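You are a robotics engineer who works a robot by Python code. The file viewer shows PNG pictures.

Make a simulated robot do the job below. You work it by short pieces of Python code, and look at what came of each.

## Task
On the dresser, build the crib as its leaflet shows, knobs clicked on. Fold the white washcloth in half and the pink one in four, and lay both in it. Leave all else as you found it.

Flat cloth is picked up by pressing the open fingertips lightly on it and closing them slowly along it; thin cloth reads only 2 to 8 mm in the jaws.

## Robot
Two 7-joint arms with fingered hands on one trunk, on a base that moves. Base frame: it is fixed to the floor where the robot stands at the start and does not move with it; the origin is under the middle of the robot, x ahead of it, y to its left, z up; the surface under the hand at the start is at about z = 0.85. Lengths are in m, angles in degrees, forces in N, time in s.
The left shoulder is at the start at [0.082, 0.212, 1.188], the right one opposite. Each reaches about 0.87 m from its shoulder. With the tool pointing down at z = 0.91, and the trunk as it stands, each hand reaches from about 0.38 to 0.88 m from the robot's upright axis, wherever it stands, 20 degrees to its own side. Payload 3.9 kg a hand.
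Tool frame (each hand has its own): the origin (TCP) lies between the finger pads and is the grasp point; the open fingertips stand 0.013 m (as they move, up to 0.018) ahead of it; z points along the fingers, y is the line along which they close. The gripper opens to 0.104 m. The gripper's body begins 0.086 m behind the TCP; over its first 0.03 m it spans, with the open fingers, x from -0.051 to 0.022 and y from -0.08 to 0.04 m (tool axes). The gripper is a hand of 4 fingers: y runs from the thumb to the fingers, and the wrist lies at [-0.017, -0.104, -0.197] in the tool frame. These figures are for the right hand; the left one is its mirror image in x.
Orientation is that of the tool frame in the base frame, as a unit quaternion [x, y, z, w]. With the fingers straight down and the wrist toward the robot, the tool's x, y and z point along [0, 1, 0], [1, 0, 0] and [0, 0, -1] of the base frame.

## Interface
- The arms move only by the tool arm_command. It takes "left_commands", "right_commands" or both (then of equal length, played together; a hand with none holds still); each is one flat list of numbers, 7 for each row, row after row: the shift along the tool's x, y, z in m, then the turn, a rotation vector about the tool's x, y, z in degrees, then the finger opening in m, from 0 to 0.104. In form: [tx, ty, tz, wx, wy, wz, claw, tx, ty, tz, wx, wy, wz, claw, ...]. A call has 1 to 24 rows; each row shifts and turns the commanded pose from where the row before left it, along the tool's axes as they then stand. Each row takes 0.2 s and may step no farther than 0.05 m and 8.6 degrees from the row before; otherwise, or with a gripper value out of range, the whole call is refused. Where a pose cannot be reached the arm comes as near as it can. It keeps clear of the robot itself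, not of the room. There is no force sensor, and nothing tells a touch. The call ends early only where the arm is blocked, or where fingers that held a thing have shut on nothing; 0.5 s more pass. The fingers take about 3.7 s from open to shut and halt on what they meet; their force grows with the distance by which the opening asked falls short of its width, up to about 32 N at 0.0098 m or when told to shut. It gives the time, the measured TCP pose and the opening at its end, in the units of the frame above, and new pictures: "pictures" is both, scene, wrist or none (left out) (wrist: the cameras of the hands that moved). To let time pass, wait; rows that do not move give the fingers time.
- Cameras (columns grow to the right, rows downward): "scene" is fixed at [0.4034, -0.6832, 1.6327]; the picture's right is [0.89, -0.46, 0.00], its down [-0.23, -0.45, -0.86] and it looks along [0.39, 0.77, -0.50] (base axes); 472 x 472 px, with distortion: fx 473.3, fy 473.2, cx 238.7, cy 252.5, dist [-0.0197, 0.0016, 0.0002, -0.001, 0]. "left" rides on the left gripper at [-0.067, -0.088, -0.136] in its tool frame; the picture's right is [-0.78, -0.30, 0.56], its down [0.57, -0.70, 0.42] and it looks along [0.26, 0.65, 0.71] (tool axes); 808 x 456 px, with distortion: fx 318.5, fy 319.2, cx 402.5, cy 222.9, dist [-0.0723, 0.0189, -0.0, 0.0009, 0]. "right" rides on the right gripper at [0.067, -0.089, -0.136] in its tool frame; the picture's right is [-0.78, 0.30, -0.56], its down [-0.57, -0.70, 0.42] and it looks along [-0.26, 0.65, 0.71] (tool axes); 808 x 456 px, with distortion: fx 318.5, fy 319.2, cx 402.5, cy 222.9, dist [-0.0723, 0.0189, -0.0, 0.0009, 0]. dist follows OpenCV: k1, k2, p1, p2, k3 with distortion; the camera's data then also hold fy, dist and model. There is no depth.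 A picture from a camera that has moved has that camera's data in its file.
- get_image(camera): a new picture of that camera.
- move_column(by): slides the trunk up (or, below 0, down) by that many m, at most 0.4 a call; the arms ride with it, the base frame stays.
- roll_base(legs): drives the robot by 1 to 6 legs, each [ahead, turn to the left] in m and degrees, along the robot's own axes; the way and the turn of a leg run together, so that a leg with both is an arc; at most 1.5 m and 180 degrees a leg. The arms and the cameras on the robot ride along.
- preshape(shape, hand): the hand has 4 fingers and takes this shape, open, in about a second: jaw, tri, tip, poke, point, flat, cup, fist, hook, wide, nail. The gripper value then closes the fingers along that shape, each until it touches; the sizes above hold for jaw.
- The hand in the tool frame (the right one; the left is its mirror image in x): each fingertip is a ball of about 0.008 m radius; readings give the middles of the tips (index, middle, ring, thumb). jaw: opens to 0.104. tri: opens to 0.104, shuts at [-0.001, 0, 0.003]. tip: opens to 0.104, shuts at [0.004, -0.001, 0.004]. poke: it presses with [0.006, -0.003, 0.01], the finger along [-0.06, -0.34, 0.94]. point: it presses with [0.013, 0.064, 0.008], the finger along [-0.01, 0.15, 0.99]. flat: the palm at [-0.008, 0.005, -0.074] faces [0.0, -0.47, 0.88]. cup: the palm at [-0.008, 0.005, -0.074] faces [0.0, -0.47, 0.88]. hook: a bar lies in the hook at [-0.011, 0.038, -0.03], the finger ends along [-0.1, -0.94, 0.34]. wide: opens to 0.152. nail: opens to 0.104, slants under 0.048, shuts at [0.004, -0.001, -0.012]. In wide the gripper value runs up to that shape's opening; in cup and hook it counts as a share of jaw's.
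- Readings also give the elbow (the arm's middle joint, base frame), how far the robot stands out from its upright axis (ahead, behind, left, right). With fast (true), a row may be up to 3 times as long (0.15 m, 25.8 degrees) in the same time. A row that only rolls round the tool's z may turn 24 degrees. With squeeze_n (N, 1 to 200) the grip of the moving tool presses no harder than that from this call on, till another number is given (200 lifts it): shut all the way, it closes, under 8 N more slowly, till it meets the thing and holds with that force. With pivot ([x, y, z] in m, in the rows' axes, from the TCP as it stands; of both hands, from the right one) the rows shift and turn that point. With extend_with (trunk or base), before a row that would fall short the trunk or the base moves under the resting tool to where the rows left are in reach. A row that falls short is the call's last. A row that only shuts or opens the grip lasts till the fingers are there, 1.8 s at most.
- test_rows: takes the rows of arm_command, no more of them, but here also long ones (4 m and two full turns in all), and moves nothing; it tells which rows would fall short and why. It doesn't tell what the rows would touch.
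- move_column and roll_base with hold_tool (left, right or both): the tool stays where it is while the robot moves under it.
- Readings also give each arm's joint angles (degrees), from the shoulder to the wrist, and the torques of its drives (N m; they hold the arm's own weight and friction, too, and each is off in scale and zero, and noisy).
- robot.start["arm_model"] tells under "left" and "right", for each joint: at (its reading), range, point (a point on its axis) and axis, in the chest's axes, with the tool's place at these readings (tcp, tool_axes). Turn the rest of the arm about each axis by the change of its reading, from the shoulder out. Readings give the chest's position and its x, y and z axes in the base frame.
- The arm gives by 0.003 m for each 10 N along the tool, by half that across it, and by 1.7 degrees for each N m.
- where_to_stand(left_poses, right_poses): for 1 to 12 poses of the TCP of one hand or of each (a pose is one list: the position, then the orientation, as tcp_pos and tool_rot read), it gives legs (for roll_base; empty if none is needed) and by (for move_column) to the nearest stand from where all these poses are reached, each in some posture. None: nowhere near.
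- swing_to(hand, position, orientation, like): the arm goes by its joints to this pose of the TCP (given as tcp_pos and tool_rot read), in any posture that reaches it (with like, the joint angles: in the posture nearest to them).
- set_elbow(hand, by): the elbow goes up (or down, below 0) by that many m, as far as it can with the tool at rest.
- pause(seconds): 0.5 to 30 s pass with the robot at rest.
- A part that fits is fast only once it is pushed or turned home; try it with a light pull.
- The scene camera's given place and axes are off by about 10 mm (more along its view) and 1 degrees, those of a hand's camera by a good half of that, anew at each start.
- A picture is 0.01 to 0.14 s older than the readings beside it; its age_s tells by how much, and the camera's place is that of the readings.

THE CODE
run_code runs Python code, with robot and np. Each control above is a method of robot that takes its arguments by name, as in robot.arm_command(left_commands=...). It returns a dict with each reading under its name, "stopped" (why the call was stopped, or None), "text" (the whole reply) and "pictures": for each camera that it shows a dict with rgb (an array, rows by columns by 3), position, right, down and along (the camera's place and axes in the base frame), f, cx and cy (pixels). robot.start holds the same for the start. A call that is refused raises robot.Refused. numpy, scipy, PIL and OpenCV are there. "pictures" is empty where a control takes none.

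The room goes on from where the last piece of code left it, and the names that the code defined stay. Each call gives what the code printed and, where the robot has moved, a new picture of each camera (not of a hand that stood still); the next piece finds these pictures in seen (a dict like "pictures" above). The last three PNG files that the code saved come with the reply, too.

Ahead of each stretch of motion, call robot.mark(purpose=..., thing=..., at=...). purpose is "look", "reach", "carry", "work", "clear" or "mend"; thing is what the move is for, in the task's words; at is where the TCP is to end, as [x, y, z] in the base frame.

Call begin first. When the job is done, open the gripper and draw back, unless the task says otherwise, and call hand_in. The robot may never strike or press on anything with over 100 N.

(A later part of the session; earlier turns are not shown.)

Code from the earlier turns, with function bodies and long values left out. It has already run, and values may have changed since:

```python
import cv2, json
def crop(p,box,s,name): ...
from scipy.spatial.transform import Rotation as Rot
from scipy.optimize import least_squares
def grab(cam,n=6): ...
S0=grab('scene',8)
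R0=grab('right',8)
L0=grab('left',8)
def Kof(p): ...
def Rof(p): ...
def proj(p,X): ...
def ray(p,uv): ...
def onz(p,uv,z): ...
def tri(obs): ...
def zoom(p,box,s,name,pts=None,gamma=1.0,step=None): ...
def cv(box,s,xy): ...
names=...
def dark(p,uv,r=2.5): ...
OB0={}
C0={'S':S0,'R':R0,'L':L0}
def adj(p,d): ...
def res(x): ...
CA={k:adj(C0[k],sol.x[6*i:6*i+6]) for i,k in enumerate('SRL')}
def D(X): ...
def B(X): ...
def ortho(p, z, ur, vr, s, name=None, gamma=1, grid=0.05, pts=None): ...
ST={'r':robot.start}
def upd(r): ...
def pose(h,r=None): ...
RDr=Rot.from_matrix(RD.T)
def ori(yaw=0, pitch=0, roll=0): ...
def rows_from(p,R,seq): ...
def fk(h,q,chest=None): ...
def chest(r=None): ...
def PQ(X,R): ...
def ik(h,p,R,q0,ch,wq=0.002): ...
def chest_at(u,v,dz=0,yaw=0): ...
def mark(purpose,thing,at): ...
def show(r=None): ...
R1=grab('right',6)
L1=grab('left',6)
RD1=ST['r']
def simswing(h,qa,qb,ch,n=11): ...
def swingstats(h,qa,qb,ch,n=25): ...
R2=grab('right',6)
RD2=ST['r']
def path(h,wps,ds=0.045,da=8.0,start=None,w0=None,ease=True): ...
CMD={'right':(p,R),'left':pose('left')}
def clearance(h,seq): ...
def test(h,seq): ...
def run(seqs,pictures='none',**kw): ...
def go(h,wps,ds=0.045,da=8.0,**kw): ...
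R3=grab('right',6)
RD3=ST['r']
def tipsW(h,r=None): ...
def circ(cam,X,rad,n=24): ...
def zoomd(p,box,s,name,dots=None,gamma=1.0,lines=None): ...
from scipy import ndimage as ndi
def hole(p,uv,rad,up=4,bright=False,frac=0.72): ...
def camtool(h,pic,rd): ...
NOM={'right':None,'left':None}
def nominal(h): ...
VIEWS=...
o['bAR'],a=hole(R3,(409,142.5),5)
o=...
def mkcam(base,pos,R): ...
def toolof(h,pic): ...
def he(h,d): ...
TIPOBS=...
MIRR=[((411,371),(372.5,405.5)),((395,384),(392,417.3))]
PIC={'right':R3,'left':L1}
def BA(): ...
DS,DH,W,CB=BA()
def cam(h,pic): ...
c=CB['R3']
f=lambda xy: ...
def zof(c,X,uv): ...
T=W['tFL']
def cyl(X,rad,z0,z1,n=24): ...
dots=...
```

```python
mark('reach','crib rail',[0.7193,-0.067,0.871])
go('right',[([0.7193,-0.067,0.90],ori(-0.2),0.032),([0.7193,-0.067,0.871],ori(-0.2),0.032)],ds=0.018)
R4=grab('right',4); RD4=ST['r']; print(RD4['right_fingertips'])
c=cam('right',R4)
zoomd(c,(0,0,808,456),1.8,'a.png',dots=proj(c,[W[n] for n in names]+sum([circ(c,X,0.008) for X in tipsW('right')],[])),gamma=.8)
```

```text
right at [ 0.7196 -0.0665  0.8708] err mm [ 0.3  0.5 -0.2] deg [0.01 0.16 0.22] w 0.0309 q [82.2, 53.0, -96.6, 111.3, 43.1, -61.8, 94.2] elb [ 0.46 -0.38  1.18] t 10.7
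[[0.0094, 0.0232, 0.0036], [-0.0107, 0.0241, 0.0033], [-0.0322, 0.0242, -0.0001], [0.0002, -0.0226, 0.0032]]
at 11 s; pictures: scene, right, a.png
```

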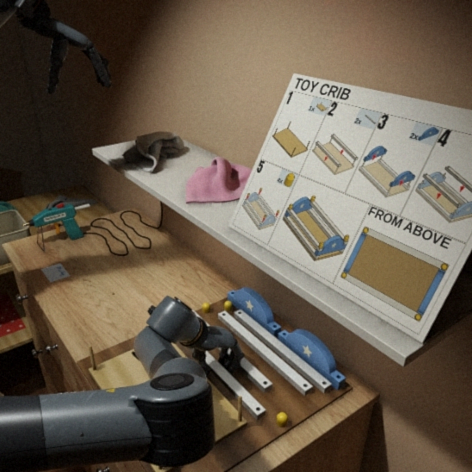

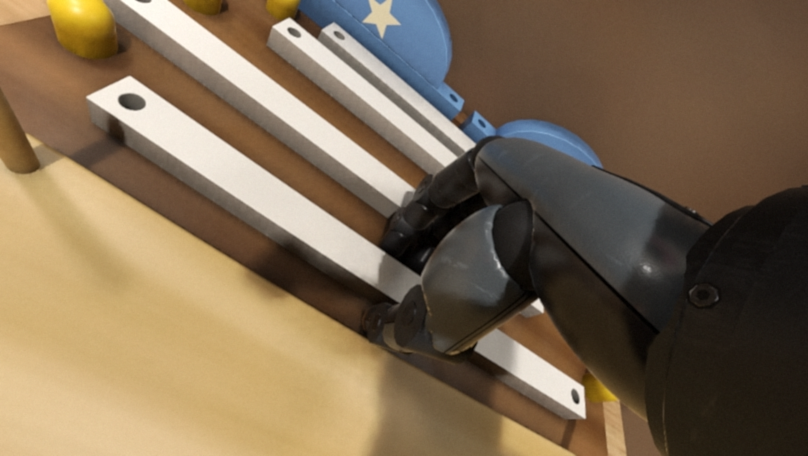

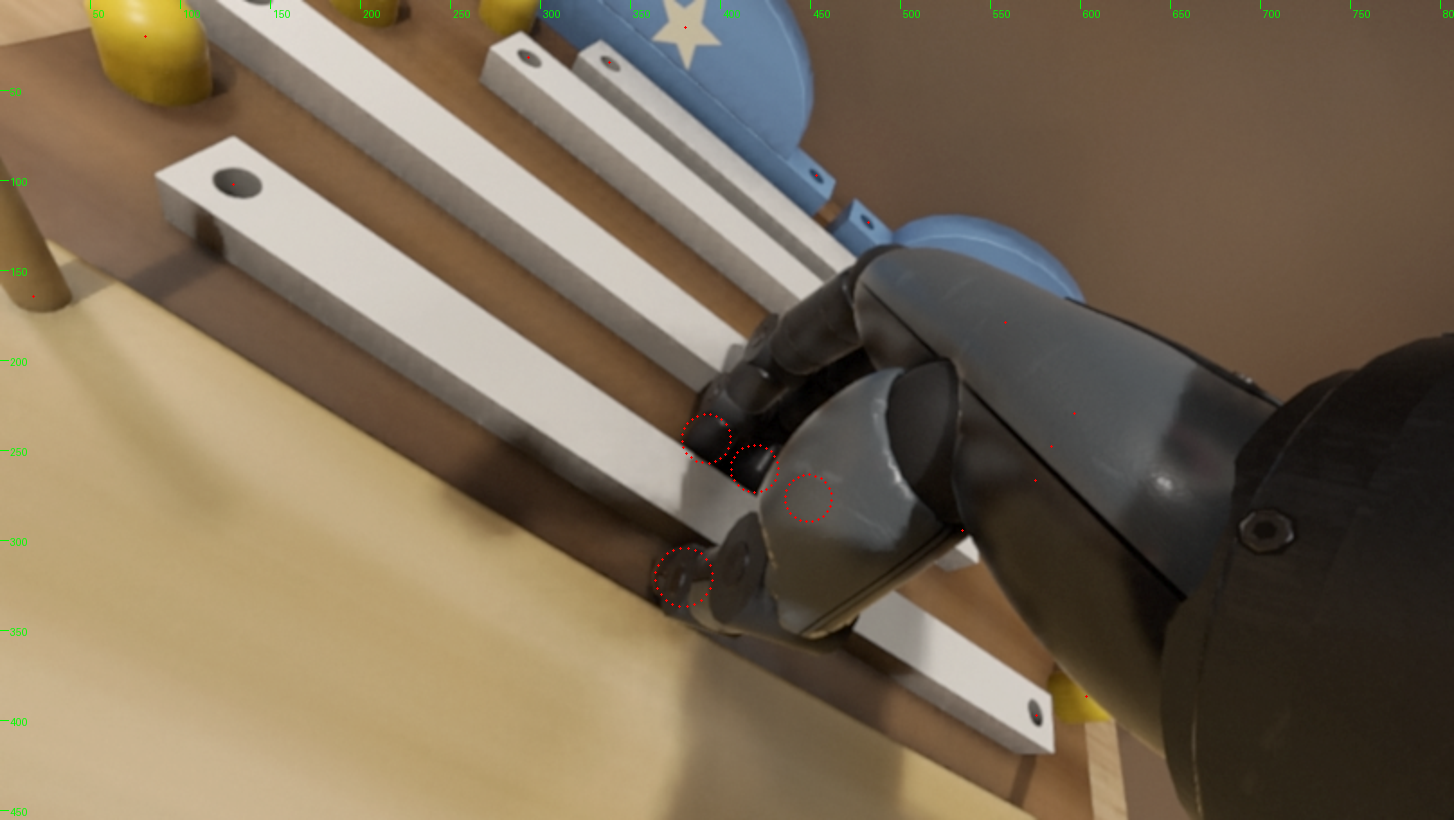

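```python
def grip(h,w,**kw): return run({h:[(CMD[h][0],CMD[h][1],w)]},**kw)
r=grip('right',0.0,squeeze_n=15); print(r['right_fingertips'])
R5=grab('right',4); RD5=ST['r']
for nm,uv,rad in (('L',(132,101),16),('R',(575,396),9)):
    a,_=hole(R4,uv,rad); b,_=hole(R5,uv,rad); print(nm,a,b,D(onz(cam('right',R4),a,.8717)).round(4),D(onz(cam('right',R5),b,.8717)).round(4))
```

```text
right at [ 0.7191 -0.0665  0.871 ] err mm [-0.2  0.5  0. ] deg [0.01 0.16 0.22] w 0.0147 q [82.2, 53.2, -96.6, 111.5, 43.1, -61.8, 94.3] elb [ 0.46 -0.38  1.18] t 12.2
[[0.0078, 0.0149, 0.0042], [-0.0114, 0.0159, 0.0037], [-0.0311, 0.0165, 0.0004], [0.0001, -0.0177, 0.0027]]
L [131.36043937 101.4222156 ] [131.07220209 102.9862422 ] [0.7207 0.0836 0.8717] [0.7198 0.0834 0.8717]
R [574.925      396.20897887] [575.12308362 397.43423345] [ 0.719  -0.2246  0.8717] [ 0.7177 -0.2249  0.8717]
at 12 s; pictures: scene, right
```

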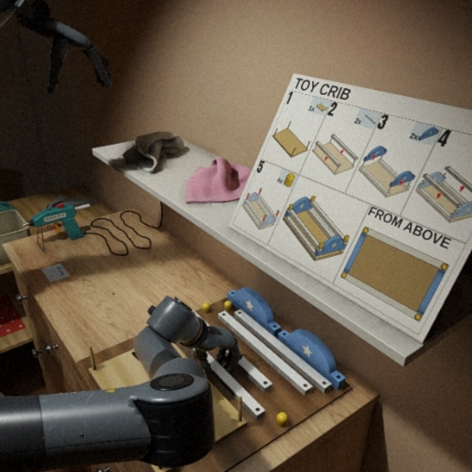

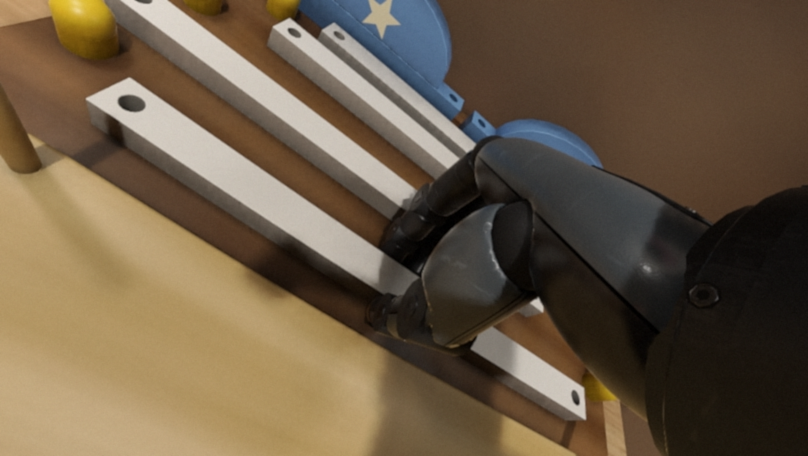

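```python
S5=grab('scene',8); c=cam('scene',S5)
zoomd(c,(185,320,275,410),12,'a.png',dots=proj(c,sum([circ(c,X,0.008) for X in tipsW('right')],[])),gamma=.55)
c=cam('right',R5)
zoomd(c,(340,190,480,370),7,'b.png',dots=proj(c,sum([circ(c,X,0.008) for X in tipsW('right')],[])),gamma=.5)
```

```text
at 12 s; pictures: a.png, b.png
```

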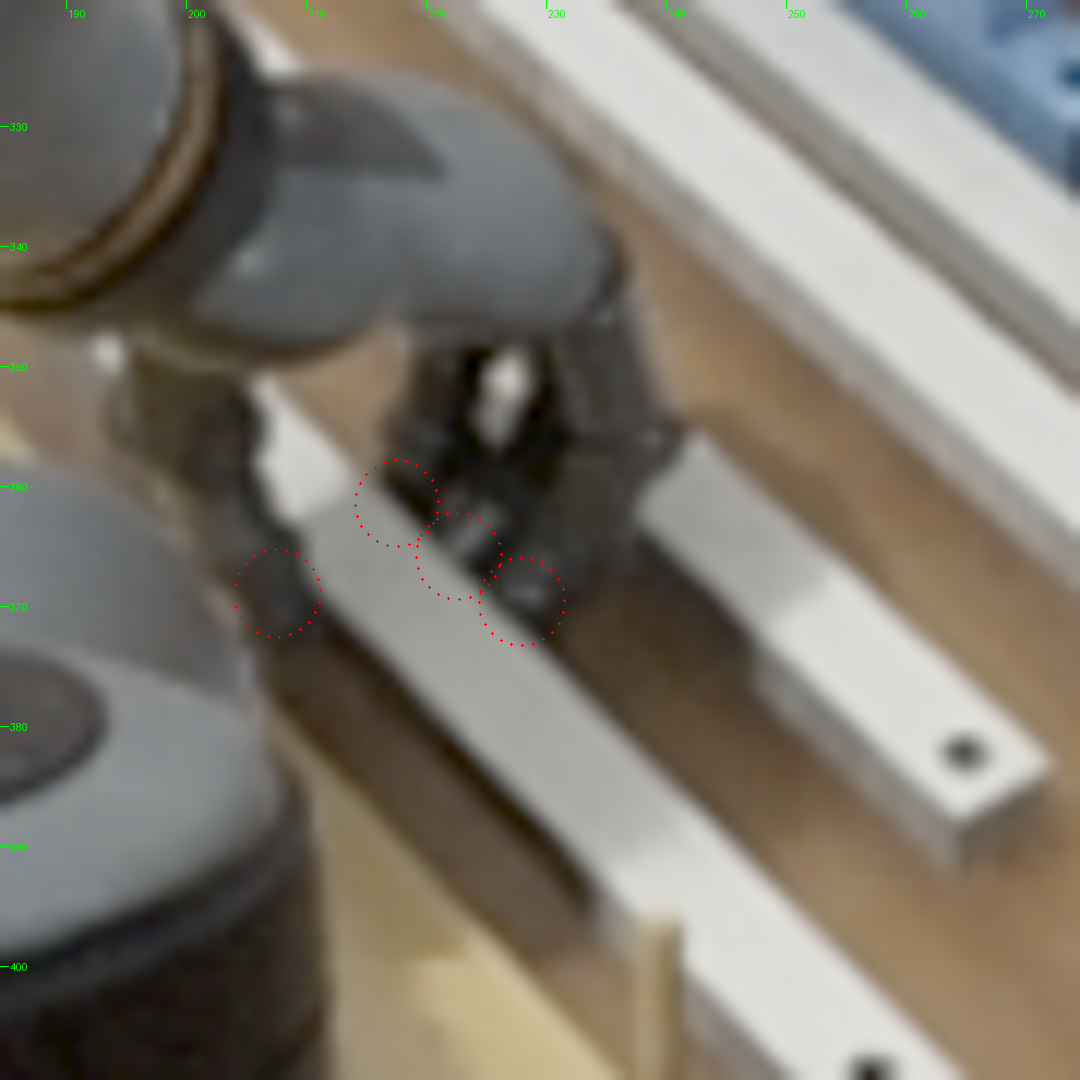

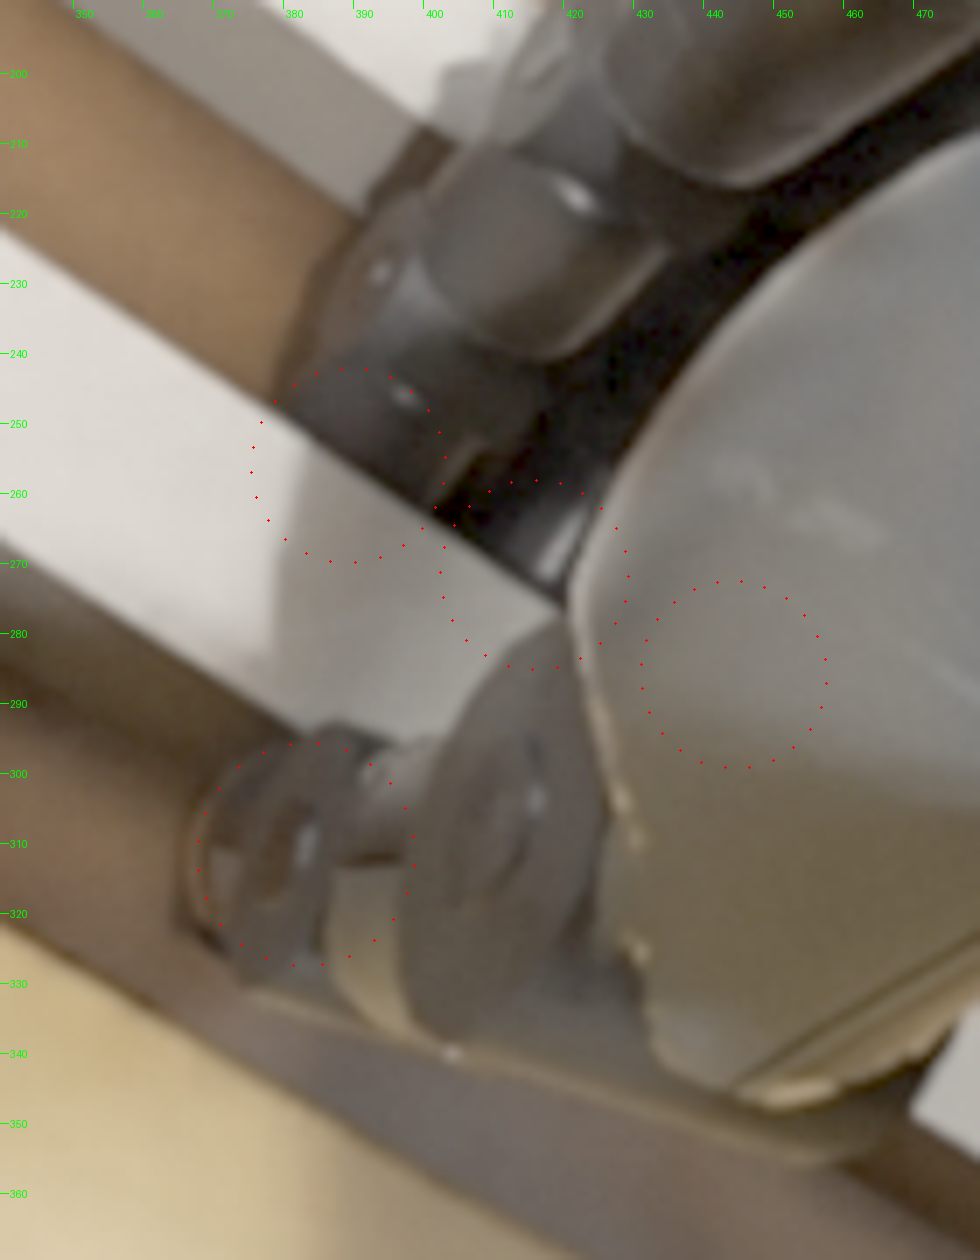

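```python
mark('carry','crib rail',[0.6737,-0.0664,0.885])
go('right',[([0.718,-0.067,0.895],ori(-0.2),0),([0.708,-0.067,0.952],ori(-0.15),0),([0.6737,-0.0664,0.959],ori(-0.1),0)],ds=0.022)
R6=grab('right',6); S6=grab('scene',6); RD6=ST['r']; c=cam('right',R6)
zoomd(c,(60,50,240,230),6,'a.png',dots=proj(c,cyl(W['tFL'],0.004,0.869,0.934)+cyl(W['tFL'],0.002,0.9375,0.9375)),gamma=.8)
zoomd(c,(470,330,650,456),6,'b.png',dots=proj(c,cyl(W['tFR'],0.004,0.869,0.934)+cyl(W['tFR'],0.002,0.9375,0.9375)),gamma=.8)
```

```text
right at [ 0.6735 -0.0663  0.9588] err mm [-0.2  0.1 -0.2] deg [0.01 0.16 0.12] w 0.0144 q [90.5, 61.8, -92.3, 125.7, 52.7, -69.4, 94.1] elb [ 0.44 -0.4   1.23] t 14.0
at 14 s; pictures: scene, right, a.png, b.png
```

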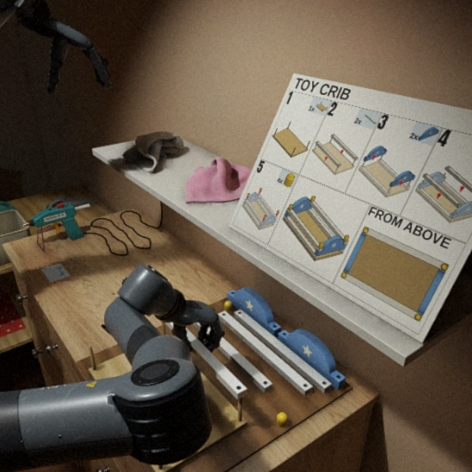

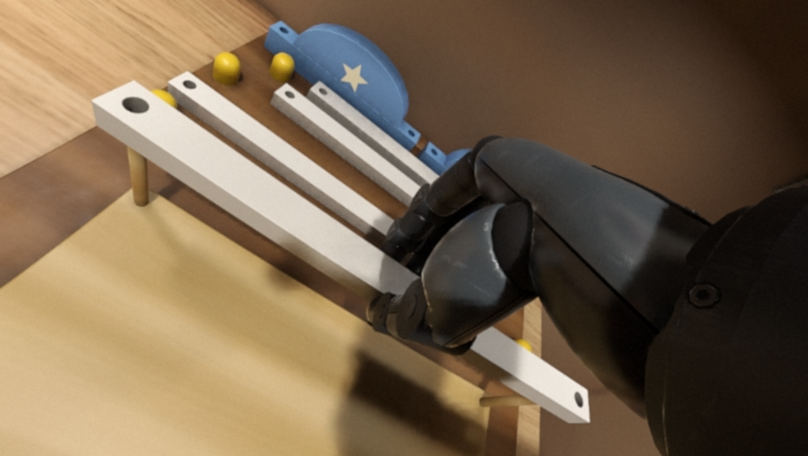

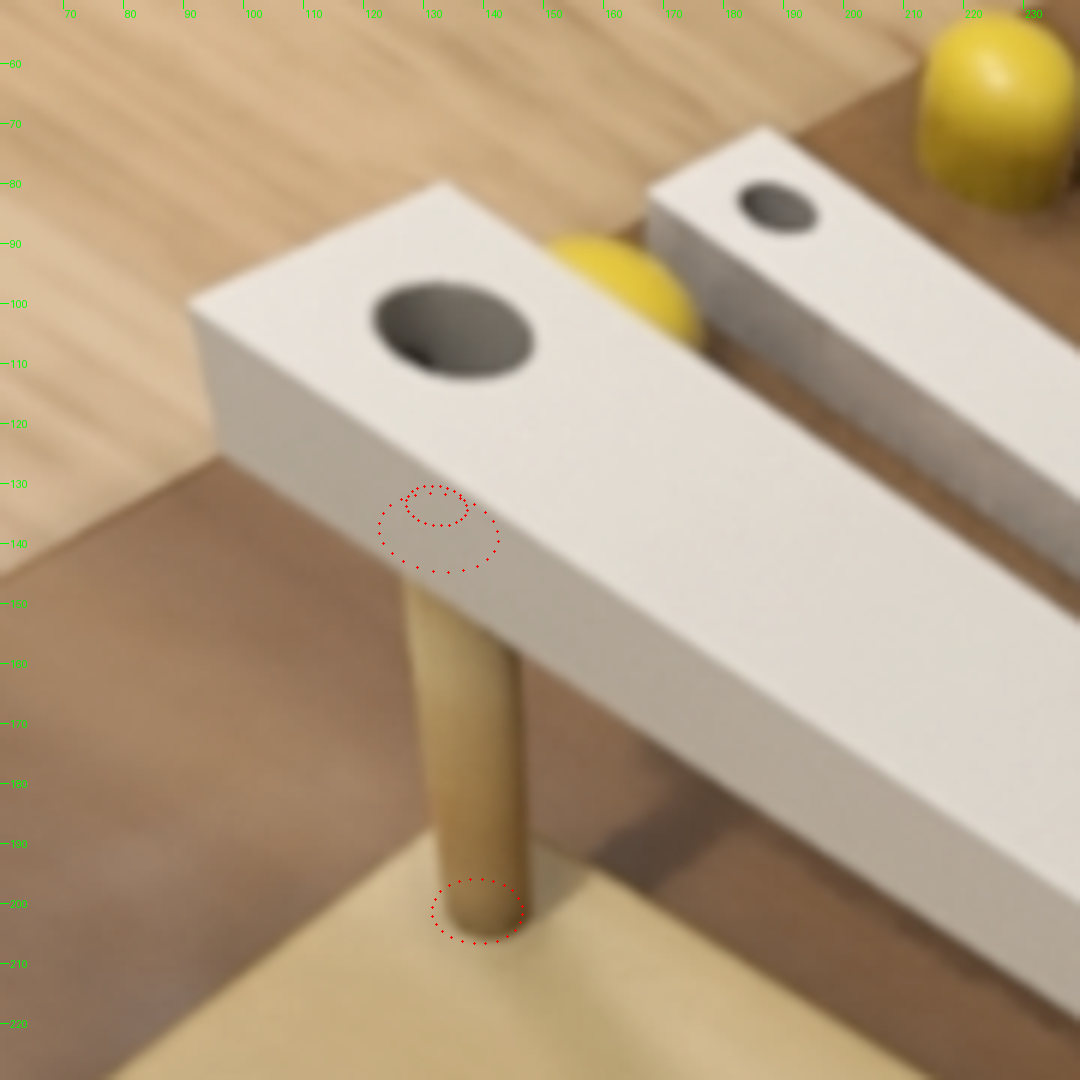

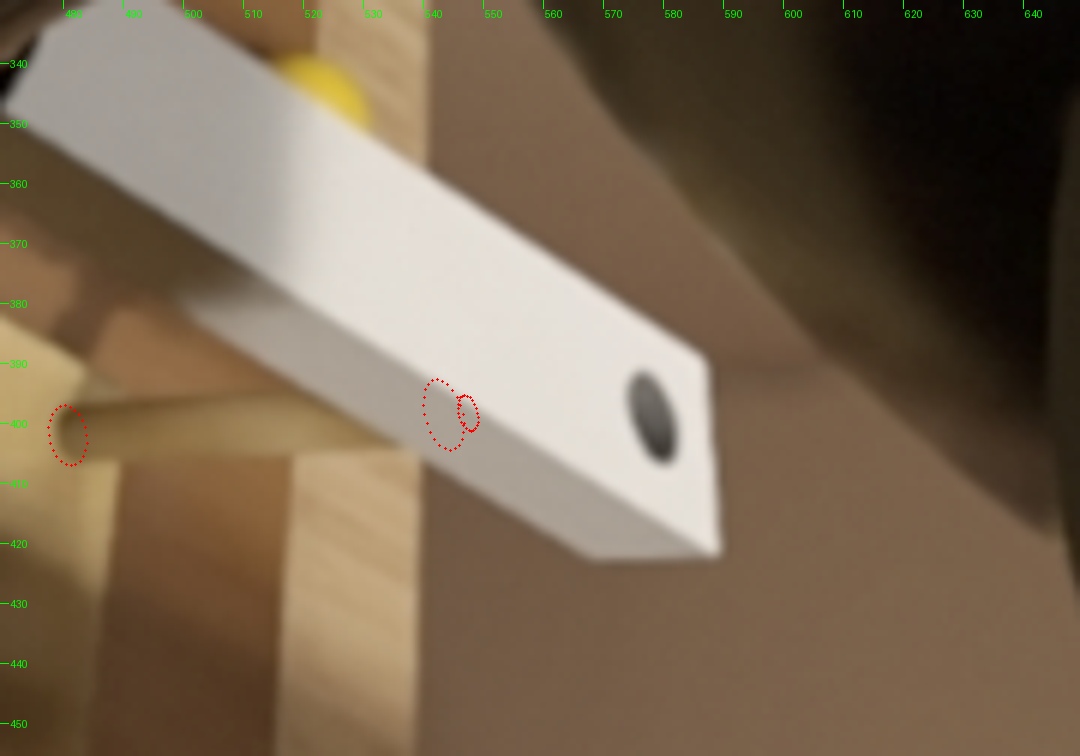

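```python
def edge_search(pic,uvs,nrm,rng_=4.0,minc=4):
    g=cv2.GaussianBlur(pic['rgb'].astype(np.float32),(0,0),0.6); out=[]
    ts=np.arange(-rng_-1,rng_+1.01,0.25)
    for uv,n in zip(uvs,nrm):
        t=np.array([-n[1],n[0]]); pr=0
        if not(3<uv[0]<g.shape[1]-4 and 3<uv[1]<g.shape[0]-4): out.append(None); continue
        for k in (-1,0,1):
            P=(uv+k*t+np.outer(ts,n)).astype(np.float32); pr=pr+cv2.remap(g,P[None,:,0],P[None,:,1],cv2.INTER_CUBIC)[0]/3
        gr=np.linalg.norm(pr[4:]-pr[:-4],axis=1); tt=ts[2:-2]; i=np.argmax(gr[2:-2])+2
        if gr[i]<minc or i<=2 or i>=len(gr)-3: out.append(None); continue
        w=np.clip(gr[max(i-4,0):i+5]-0.6*gr[i],0,None); out.append(uv+n*(w@tt[max(i-4,0):i+5])/w.sum())
    return out
def seg_obs(c,A,Bp,ts,rng_=4.0,mask=None):
    X=A+np.outer(ts,Bp-A); uv=proj(c,X); d=proj(c,X+(Bp-A)*1e-3)-uv; n=np.stack([-d[:,1],d[:,0]],1); n/=np.linalg.norm(n,axis=1)[:,None]
    e=edge_search(c,uv,n,rng_); return [(t,q,nn) for t,q,nn in zip(ts,e,n) if q is not None and (mask is None or mask(q))]
def postsil(c,T,sg,z0=0.872,z1=0.933,rad=0.004):
    d=T[:2]-c['position'][:2]; d/=np.linalg.norm(d); o=sg*rad*np.array([-d[1],d[0]]); return np.r_[T[:2]+o,z0],np.r_[T[:2]+o,z1]
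RL=np.linalg.norm(W['r1L']-W['r1R']); RW=0.022; RT=0.015; ZP=0.9375
def railpts(x):  # x: centre of top face (dresser) + rotvec in dresser frame ; local coords (u,v,z)
    Rm=Rot.from_rotvec(x[3:6]); return lambda L: B(Rm.apply(np.array(L,float))+x[:3])
hw=RW/2; hl=RL/2+0.011
REDGES={'nt':([-hw,hl,0],[-hw,-hl,0]),'ft':([hw,hl,0],[hw,-hl,0]),'nb':([-hw,hl,-RT],[-hw,-hl,-RT]),'Lt':([-hw,hl,0],[hw,hl,0]),'Rt':([-hw,-hl,0],[hw,-hl,0])}
def fitrail(pic,x0,posts,static,Spic=None,zr=((0.874,0.915),(0.876,0.912)),h='right',show_=True,sR=None):
    c0=cam(h,pic); x=np.r_[x0,np.zeros(6),np.zeros(4)]
    def cc(x): return adj(c0,x[6:12])
    def PT(x,i): return W[posts[i]]+np.r_[x[12+2*i:14+2*i],0]
    so={}
    for n in static:
        uv=proj(c0,W[n])[0]; rad=0.0048/np.linalg.norm(W[n]-c0['position'])*c0['f']*1.3+2
        so[n]=hole(pic,hole(pic,uv,rad)[0],rad)[0]
    f=railpts(x); ho=[hole(pic,hole(pic,proj(c0,f([0,s*RL/2,0]))[0],r_)[0],r_)[0] for s,r_ in ((1,17),(-1,10))]
    eo=[];po=[];sho=None
    if Spic is not None:
        cs=cam('scene',Spic); sho=dark(Spic,sR if sR is not None else proj(cs,f([0,-RL/2,0]))[0],2.8)
    def res(x):
        c=cc(x); f=railpts(x); r=[]
        for n,uv in so.items(): r+=list((proj(c,W[n])[0]-uv)/0.4)
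        for s,uv in zip((1,-1),ho): r+=list((proj(c,f([0,s*RL/2,0]))[0]-uv)/0.3)
        if sho is not None: r+=list((proj(cs,f([0,-RL/2,0]))[0]-sho)/0.3)
        for k,ob in eo:
            A,Bp=f(REDGES[k][0]),f(REDGES[k][1]); uv=proj(c,A+np.outer([o[0] for o in ob],Bp-A)); r+=[(u-o[1])@o[2]/1.0 for u,o in zip(uv,ob)]
        for i,sg,ob in po:
            A,Bp=postsil(c,PT(x,i),sg,*zr[i]); uv=proj(c,A+np.outer([o[0] for o in ob],Bp-A)); r+=[(u-o[1])@o[2]/0.8 for u,o in zip(uv,ob)]
        r+=list(x[6:9]/.002)+list(x[9:12]/.005)+list(x[12:]/.0004)+list((x[3:6]-x0[3:6])/.05)
        return np.array(r)
    for it,rg in enumerate((0,4,2.5,2)):
        if it:
            c=cc(x); f=railpts(x); eo=[];po=[]
            for k,(A,Bp) in REDGES.items():
                ts=np.r_[np.linspace(0.02,0.38,12),np.linspace(0.8,0.98,7)] if k in('nt','ft','nb') else np.linspace(.2,.8,4)
                ob=seg_obs(c,f(A),f(Bp),ts,rg)
                if ob: eo.append((k,ob))
            for i in range(len(posts)):
                for sg in (1,-1):
                    ob=seg_obs(c,*postsil(c,PT(x,i),sg,*zr[i]),np.linspace(0,1,8),rg+0.5)
                    if ob: po.append((i,sg,ob))
        s=least_squares(res,x,x_scale=0.001,loss='soft_l1'); x=s.x
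    c=cc(x); f=railpts(x); print('cost',round(s.cost,1),'n',len(s.fun),'camcorr',(x[6:9]*1000).round(1),np.degrees(x[9:12]).round(2),'rail rot',np.degrees(x[3:6]).round(2))
    E=[]
    for i,sg in enumerate((1,-1)):
        e=D(f([0,sg*RL/2,-RT])-np.r_[PT(x,i)[:2],ZP]); E.append(e); print('hole-post mm',posts[i],(e*1000).round(2))
    if sho is not None: print('scene res',(proj(cs,f([0,-RL/2,0]))[0]-sho).round(2))
    if show_:
        dots=[o[1] for k,ob in eo for o in ob]+[o[1] for i,sg,ob in po for o in ob]+list(so.values())+ho
        zoomd(pic,(60,0,660,456),2.5,'a.png',dots=dots)
    return x,E
x,E=fitrail(R6,np.r_[0.6732,-0.0702,0.9595,0,0,np.radians(-0.26)],['tFL','tFR'],['r2L','r3L','r4L','bAL','bAR','bBL'])
x,E=fitrail(R6,x[:6],['tFL','tFR'],['r2L','r3L','r4L','bAL','bAR','bBL'],S6)
```

```text
cost 8.9 n 125 camcorr [-1.5  0.2  0.7] [ 0.01 -0.17  0.05] rail rot [-0.99  0.93 -1.  ]
hole-post mm tFL [ 0.94 -0.13  5.05]
hole-post mm tFR [-2.85 -0.08 10.4 ]
cost 8.8 n 127 camcorr [-1.6  0.3  0.6] [ 0.   -0.19  0.03] rail rot [-1.05  0.94 -1.05]
hole-post mm tFL [1.13 0.07 4.77]
hole-post mm tFR [-2.97  0.16 10.47]
scene res [ 0.04 -0.  ]
at 14 s; pictures: a.png
```

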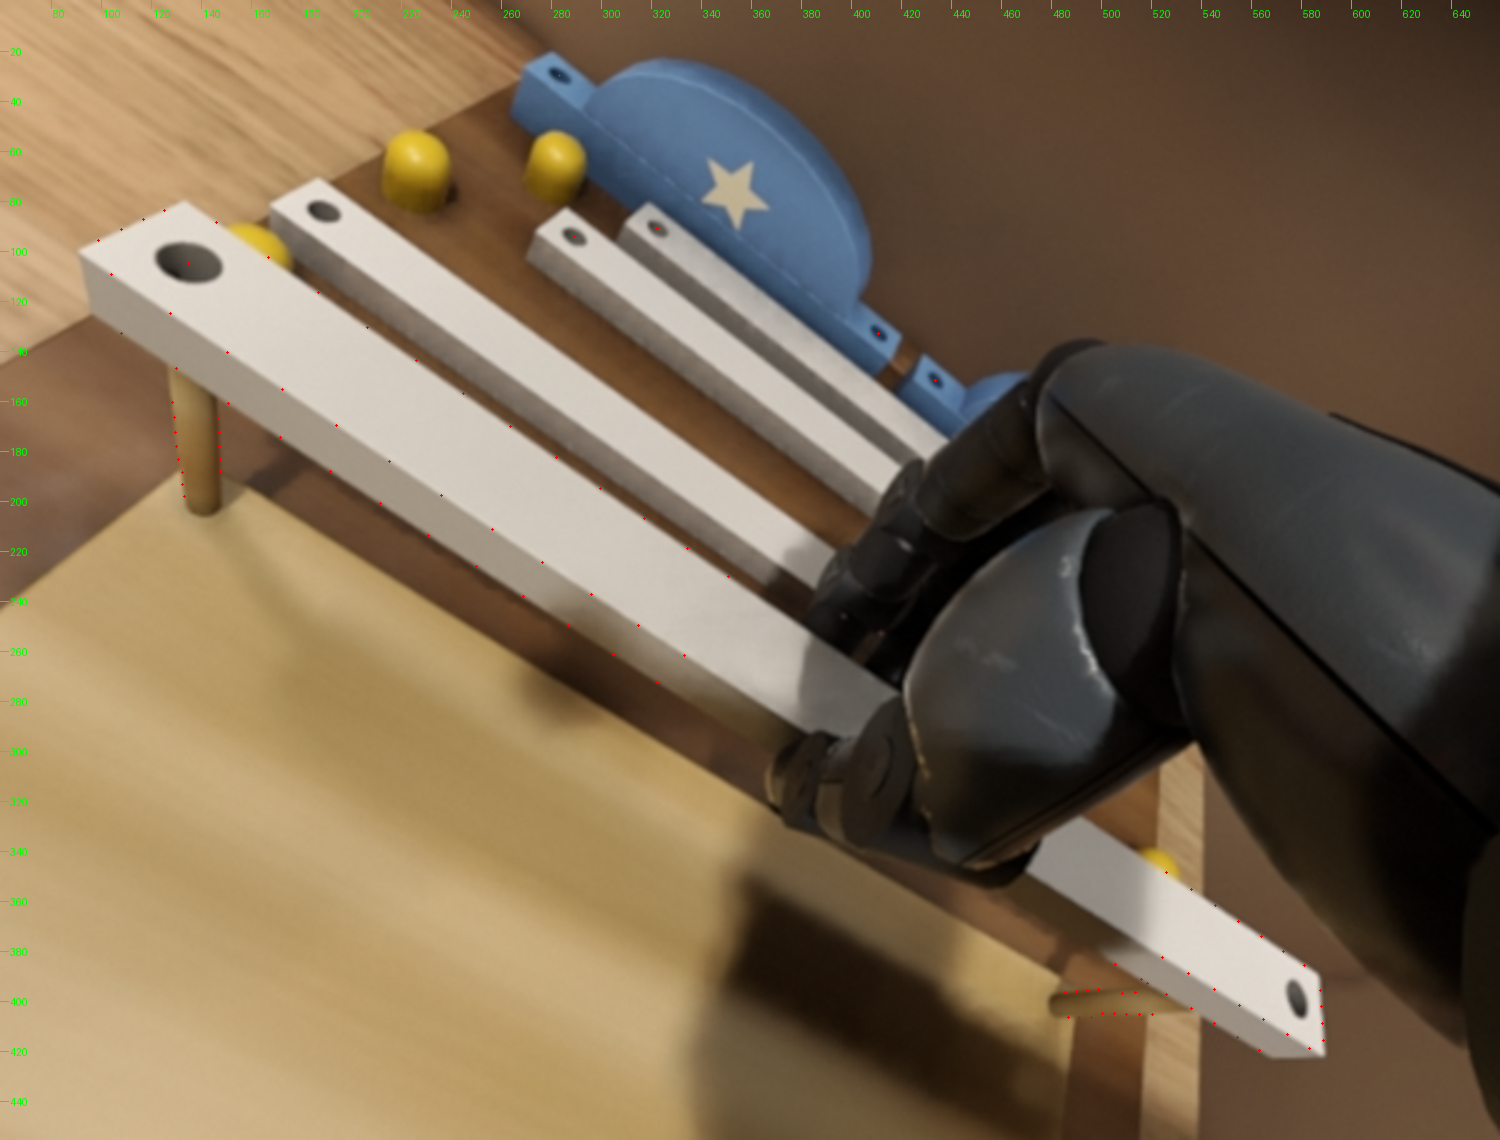

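```python
def align(h,x,E,posts,dz_gap,T=RT):
    """commanded tool pose (dresser X, R) that puts the part's underside dz_gap above the post tops"""
    Rm=Rot.from_rotvec(x[3:6]); cb=Rm.apply([0,0,-T])+x[:3]
    hs=[Rm.apply([0,s*x_len(posts)/2,-T])+x[:3] for s in (1,-1)]; ps=[hs[i]-E[i] for i in range(2)]
    d=ps[0]-ps[1]; Rt=Rot.from_euler('z',np.arctan2(d[1],d[0])-np.pi/2); ct=(ps[0]+ps[1])/2+[0,0,dz_gap]
    dR=Rt*Rm.inv(); X=dR.apply(D(CMD[h][0])-cb)+ct; return X,RDr*dR*RDr.inv()*CMD[h][1]
def x_len(posts): return np.linalg.norm(W[posts[0]]-W[posts[1]])
Xa,Ra=align('right',x,E,['tFL','tFR'],0.0); print(Xa)
go('right',[(Xa+[0,0,0.004],Ra,0),(Xa+[0,0,-0.012],Ra,0)],ds=0.004)
R7=grab('right',4); S7=grab('scene',4)
x7,E7=fitrail(R7,np.r_[0.6732,-0.0702,ZP+RT-0.012,0,0,np.radians(-0.26)],['tFL','tFR'],['r2L','r3L','r4L','bAL','bAR','bBL'],None,zr=((0.874,0.90),(0.876,0.895)),show_=False)
```

```text
[ 0.67434482 -0.06675019  0.95146638]
right at [ 0.6742 -0.0665  0.9392] err mm [-0.1  0.3 -0.3] deg [ 0.11  0.27 -0.08] w 0.0144 q [87.6, 61.7, -93.4, 125.5, 47.9, -67.3, 95.8] elb [ 0.44 -0.41  1.22] t 15.2
cost 7.8 n 126 camcorr [-1.5 -0.5  0.7] [ 0.01 -0.13  0.12] rail rot [ 0.34  0.5  -0.35]
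hole-post mm tFL [  0.03  -0.63 -11.02]
hole-post mm tFR [ -0.2   -0.67 -12.84]
at 15 s; pictures: scene, right
```

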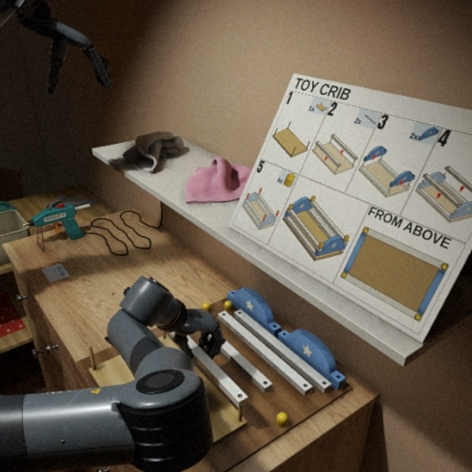

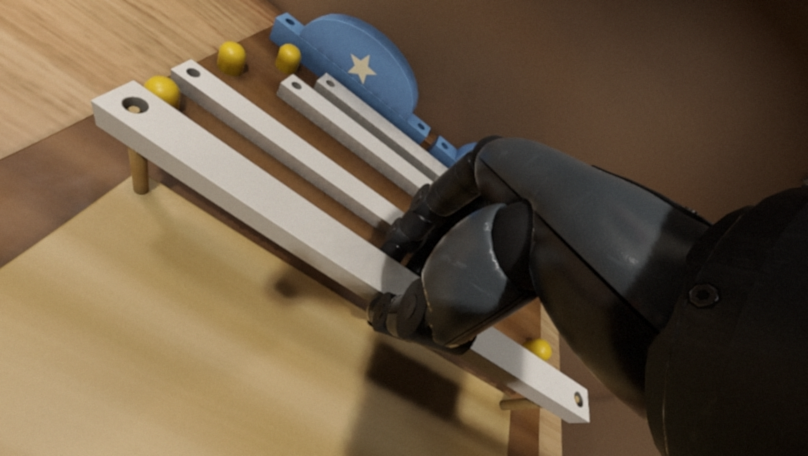

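```python
go('right',[(Xa+[0,0.0004,-0.0665],Ra,0)],ds=0.012)
R8=grab('right',2)
mark('clear','crib rail',Xa+[0,0,-0.03])
grip('right',0.033)
mark('reach','second crib rail',[0.7776,-0.0205,0.871])
go('right',[(Xa+[0.002,0,-0.04],ori(0),0.033),([0.73,-0.04,0.925],ori(-0.1),0.033),([0.7776,-0.0205,0.90],ori(-0.2),0.033)],ds=0.03)
R9=grab('right',4); S9=grab('scene',4); c=cam('right',R9)
zoomd(c,(0,0,808,456),1.8,'a.png',dots=proj(c,[W[n] for n in names]),gamma=.8)
zoom(R8,(0,0,808,456),1,'b.png')
```

```text
right at [ 0.6739 -0.0654  0.8854] err mm [-0.5  0.9  0.4] deg [ 0.18  0.18 -0.08] w 0.0141 q [83.2, 58.4, -97.6, 122.6, 39.7, -64.8, 99.8] elb [ 0.45 -0.4   1.19] t 16.7
right at [ 0.6734 -0.0653  0.8849] err mm [-0.9  1.  -0.1] deg [ 0.18  0.18 -0.08] w 0.0336 q [83.1, 58.4, -97.6, 122.6, 39.7, -64.8, 99.8] elb [ 0.45 -0.4   1.19] t 18.2
right at [ 0.7766 -0.0203  0.9   ] err mm [-1.   0.2  0. ] deg [0.03 0.32 0.31] w 0.0333 q [87.7, 41.8, -94.9, 95.4, 53.3, -60.6, 87.5] elb [ 0.49 -0.32  1.18] t 19.7
at 20 s; pictures: scene, right, a.png, b.png
```

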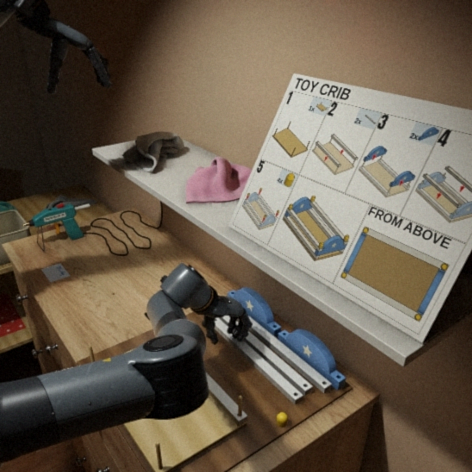

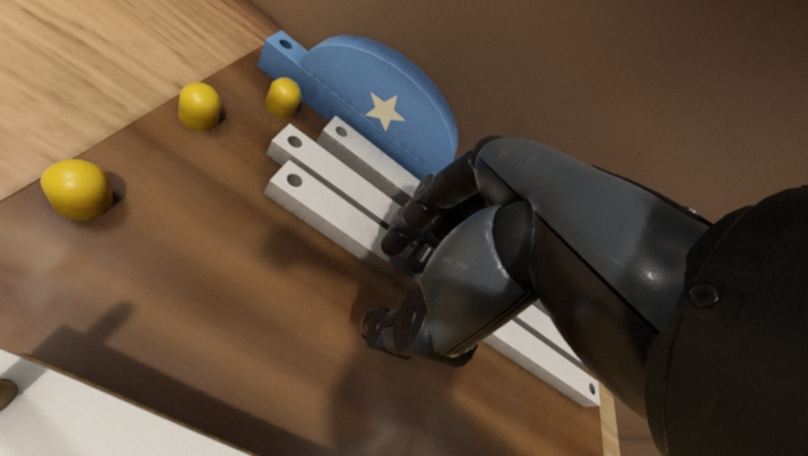

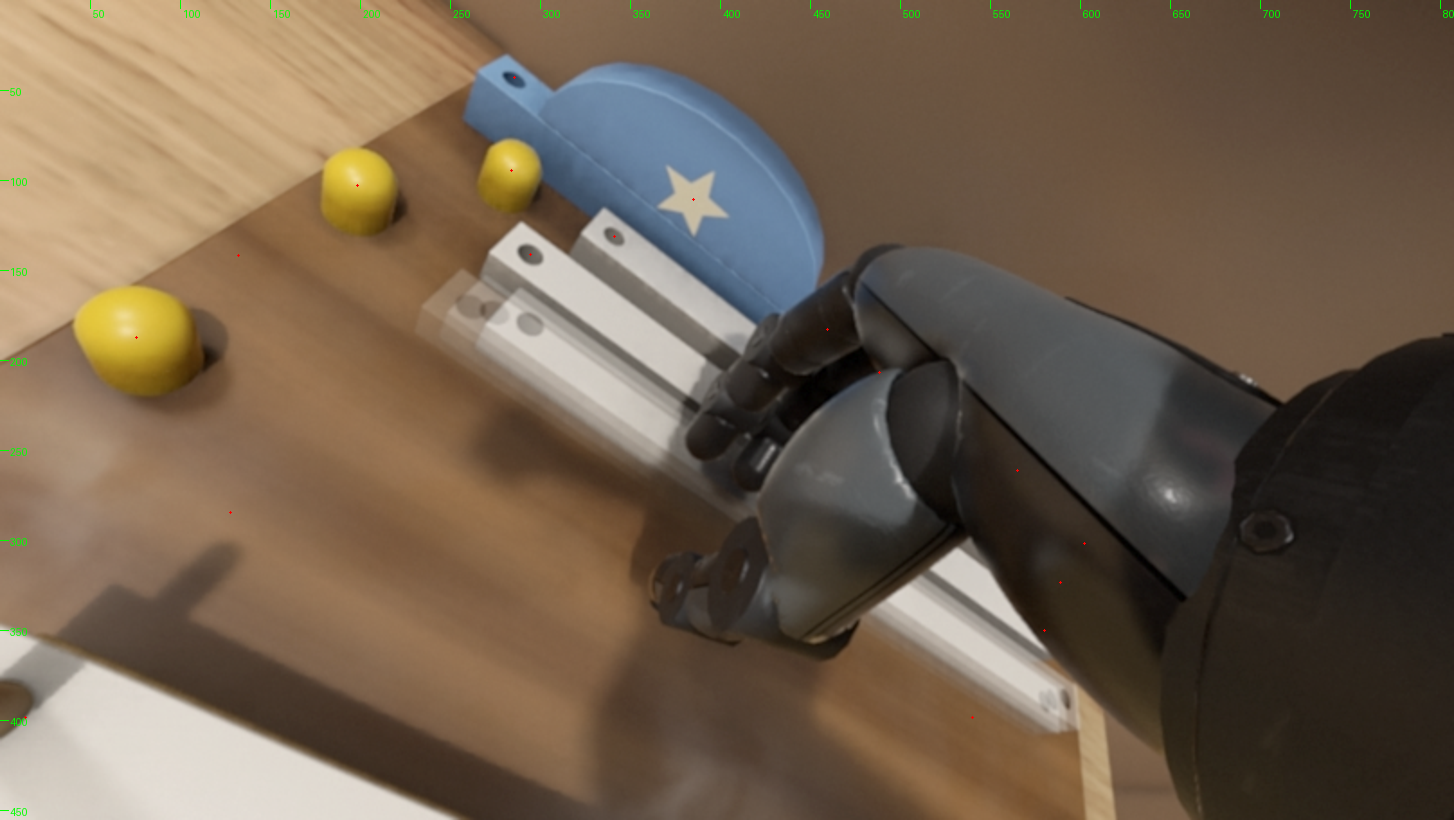

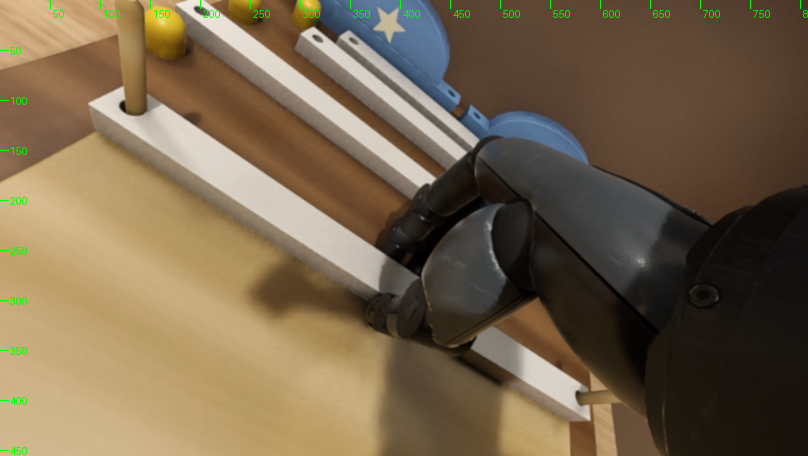

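```python
R9=grab('right',4); S9=grab('scene',6); L9=grab('left',4); c=cam('right',R9); print(R9['sd'],ST['r']['time'])
zoomd(c,(0,0,808,456),1.8,'a.png',dots=proj(c,[W[n] for n in names]),gamma=.8)
zoomd(S9,(130,270,370,472),5,'b.png',dots=proj(cam('scene',S9),[W[n] for n in names]),gamma=.8)
zoomd(L9,(560,80,808,456),3,'c.png',dots=proj(cam('left',L9),[W[n] for n in names]),gamma=.8)
r=robot.get_image(camera='right'); print(r['text'][:200])
```

```text
3.4957300673189216 19.7
taken
at 20 s; pictures: a.png, b.png, c.png
```

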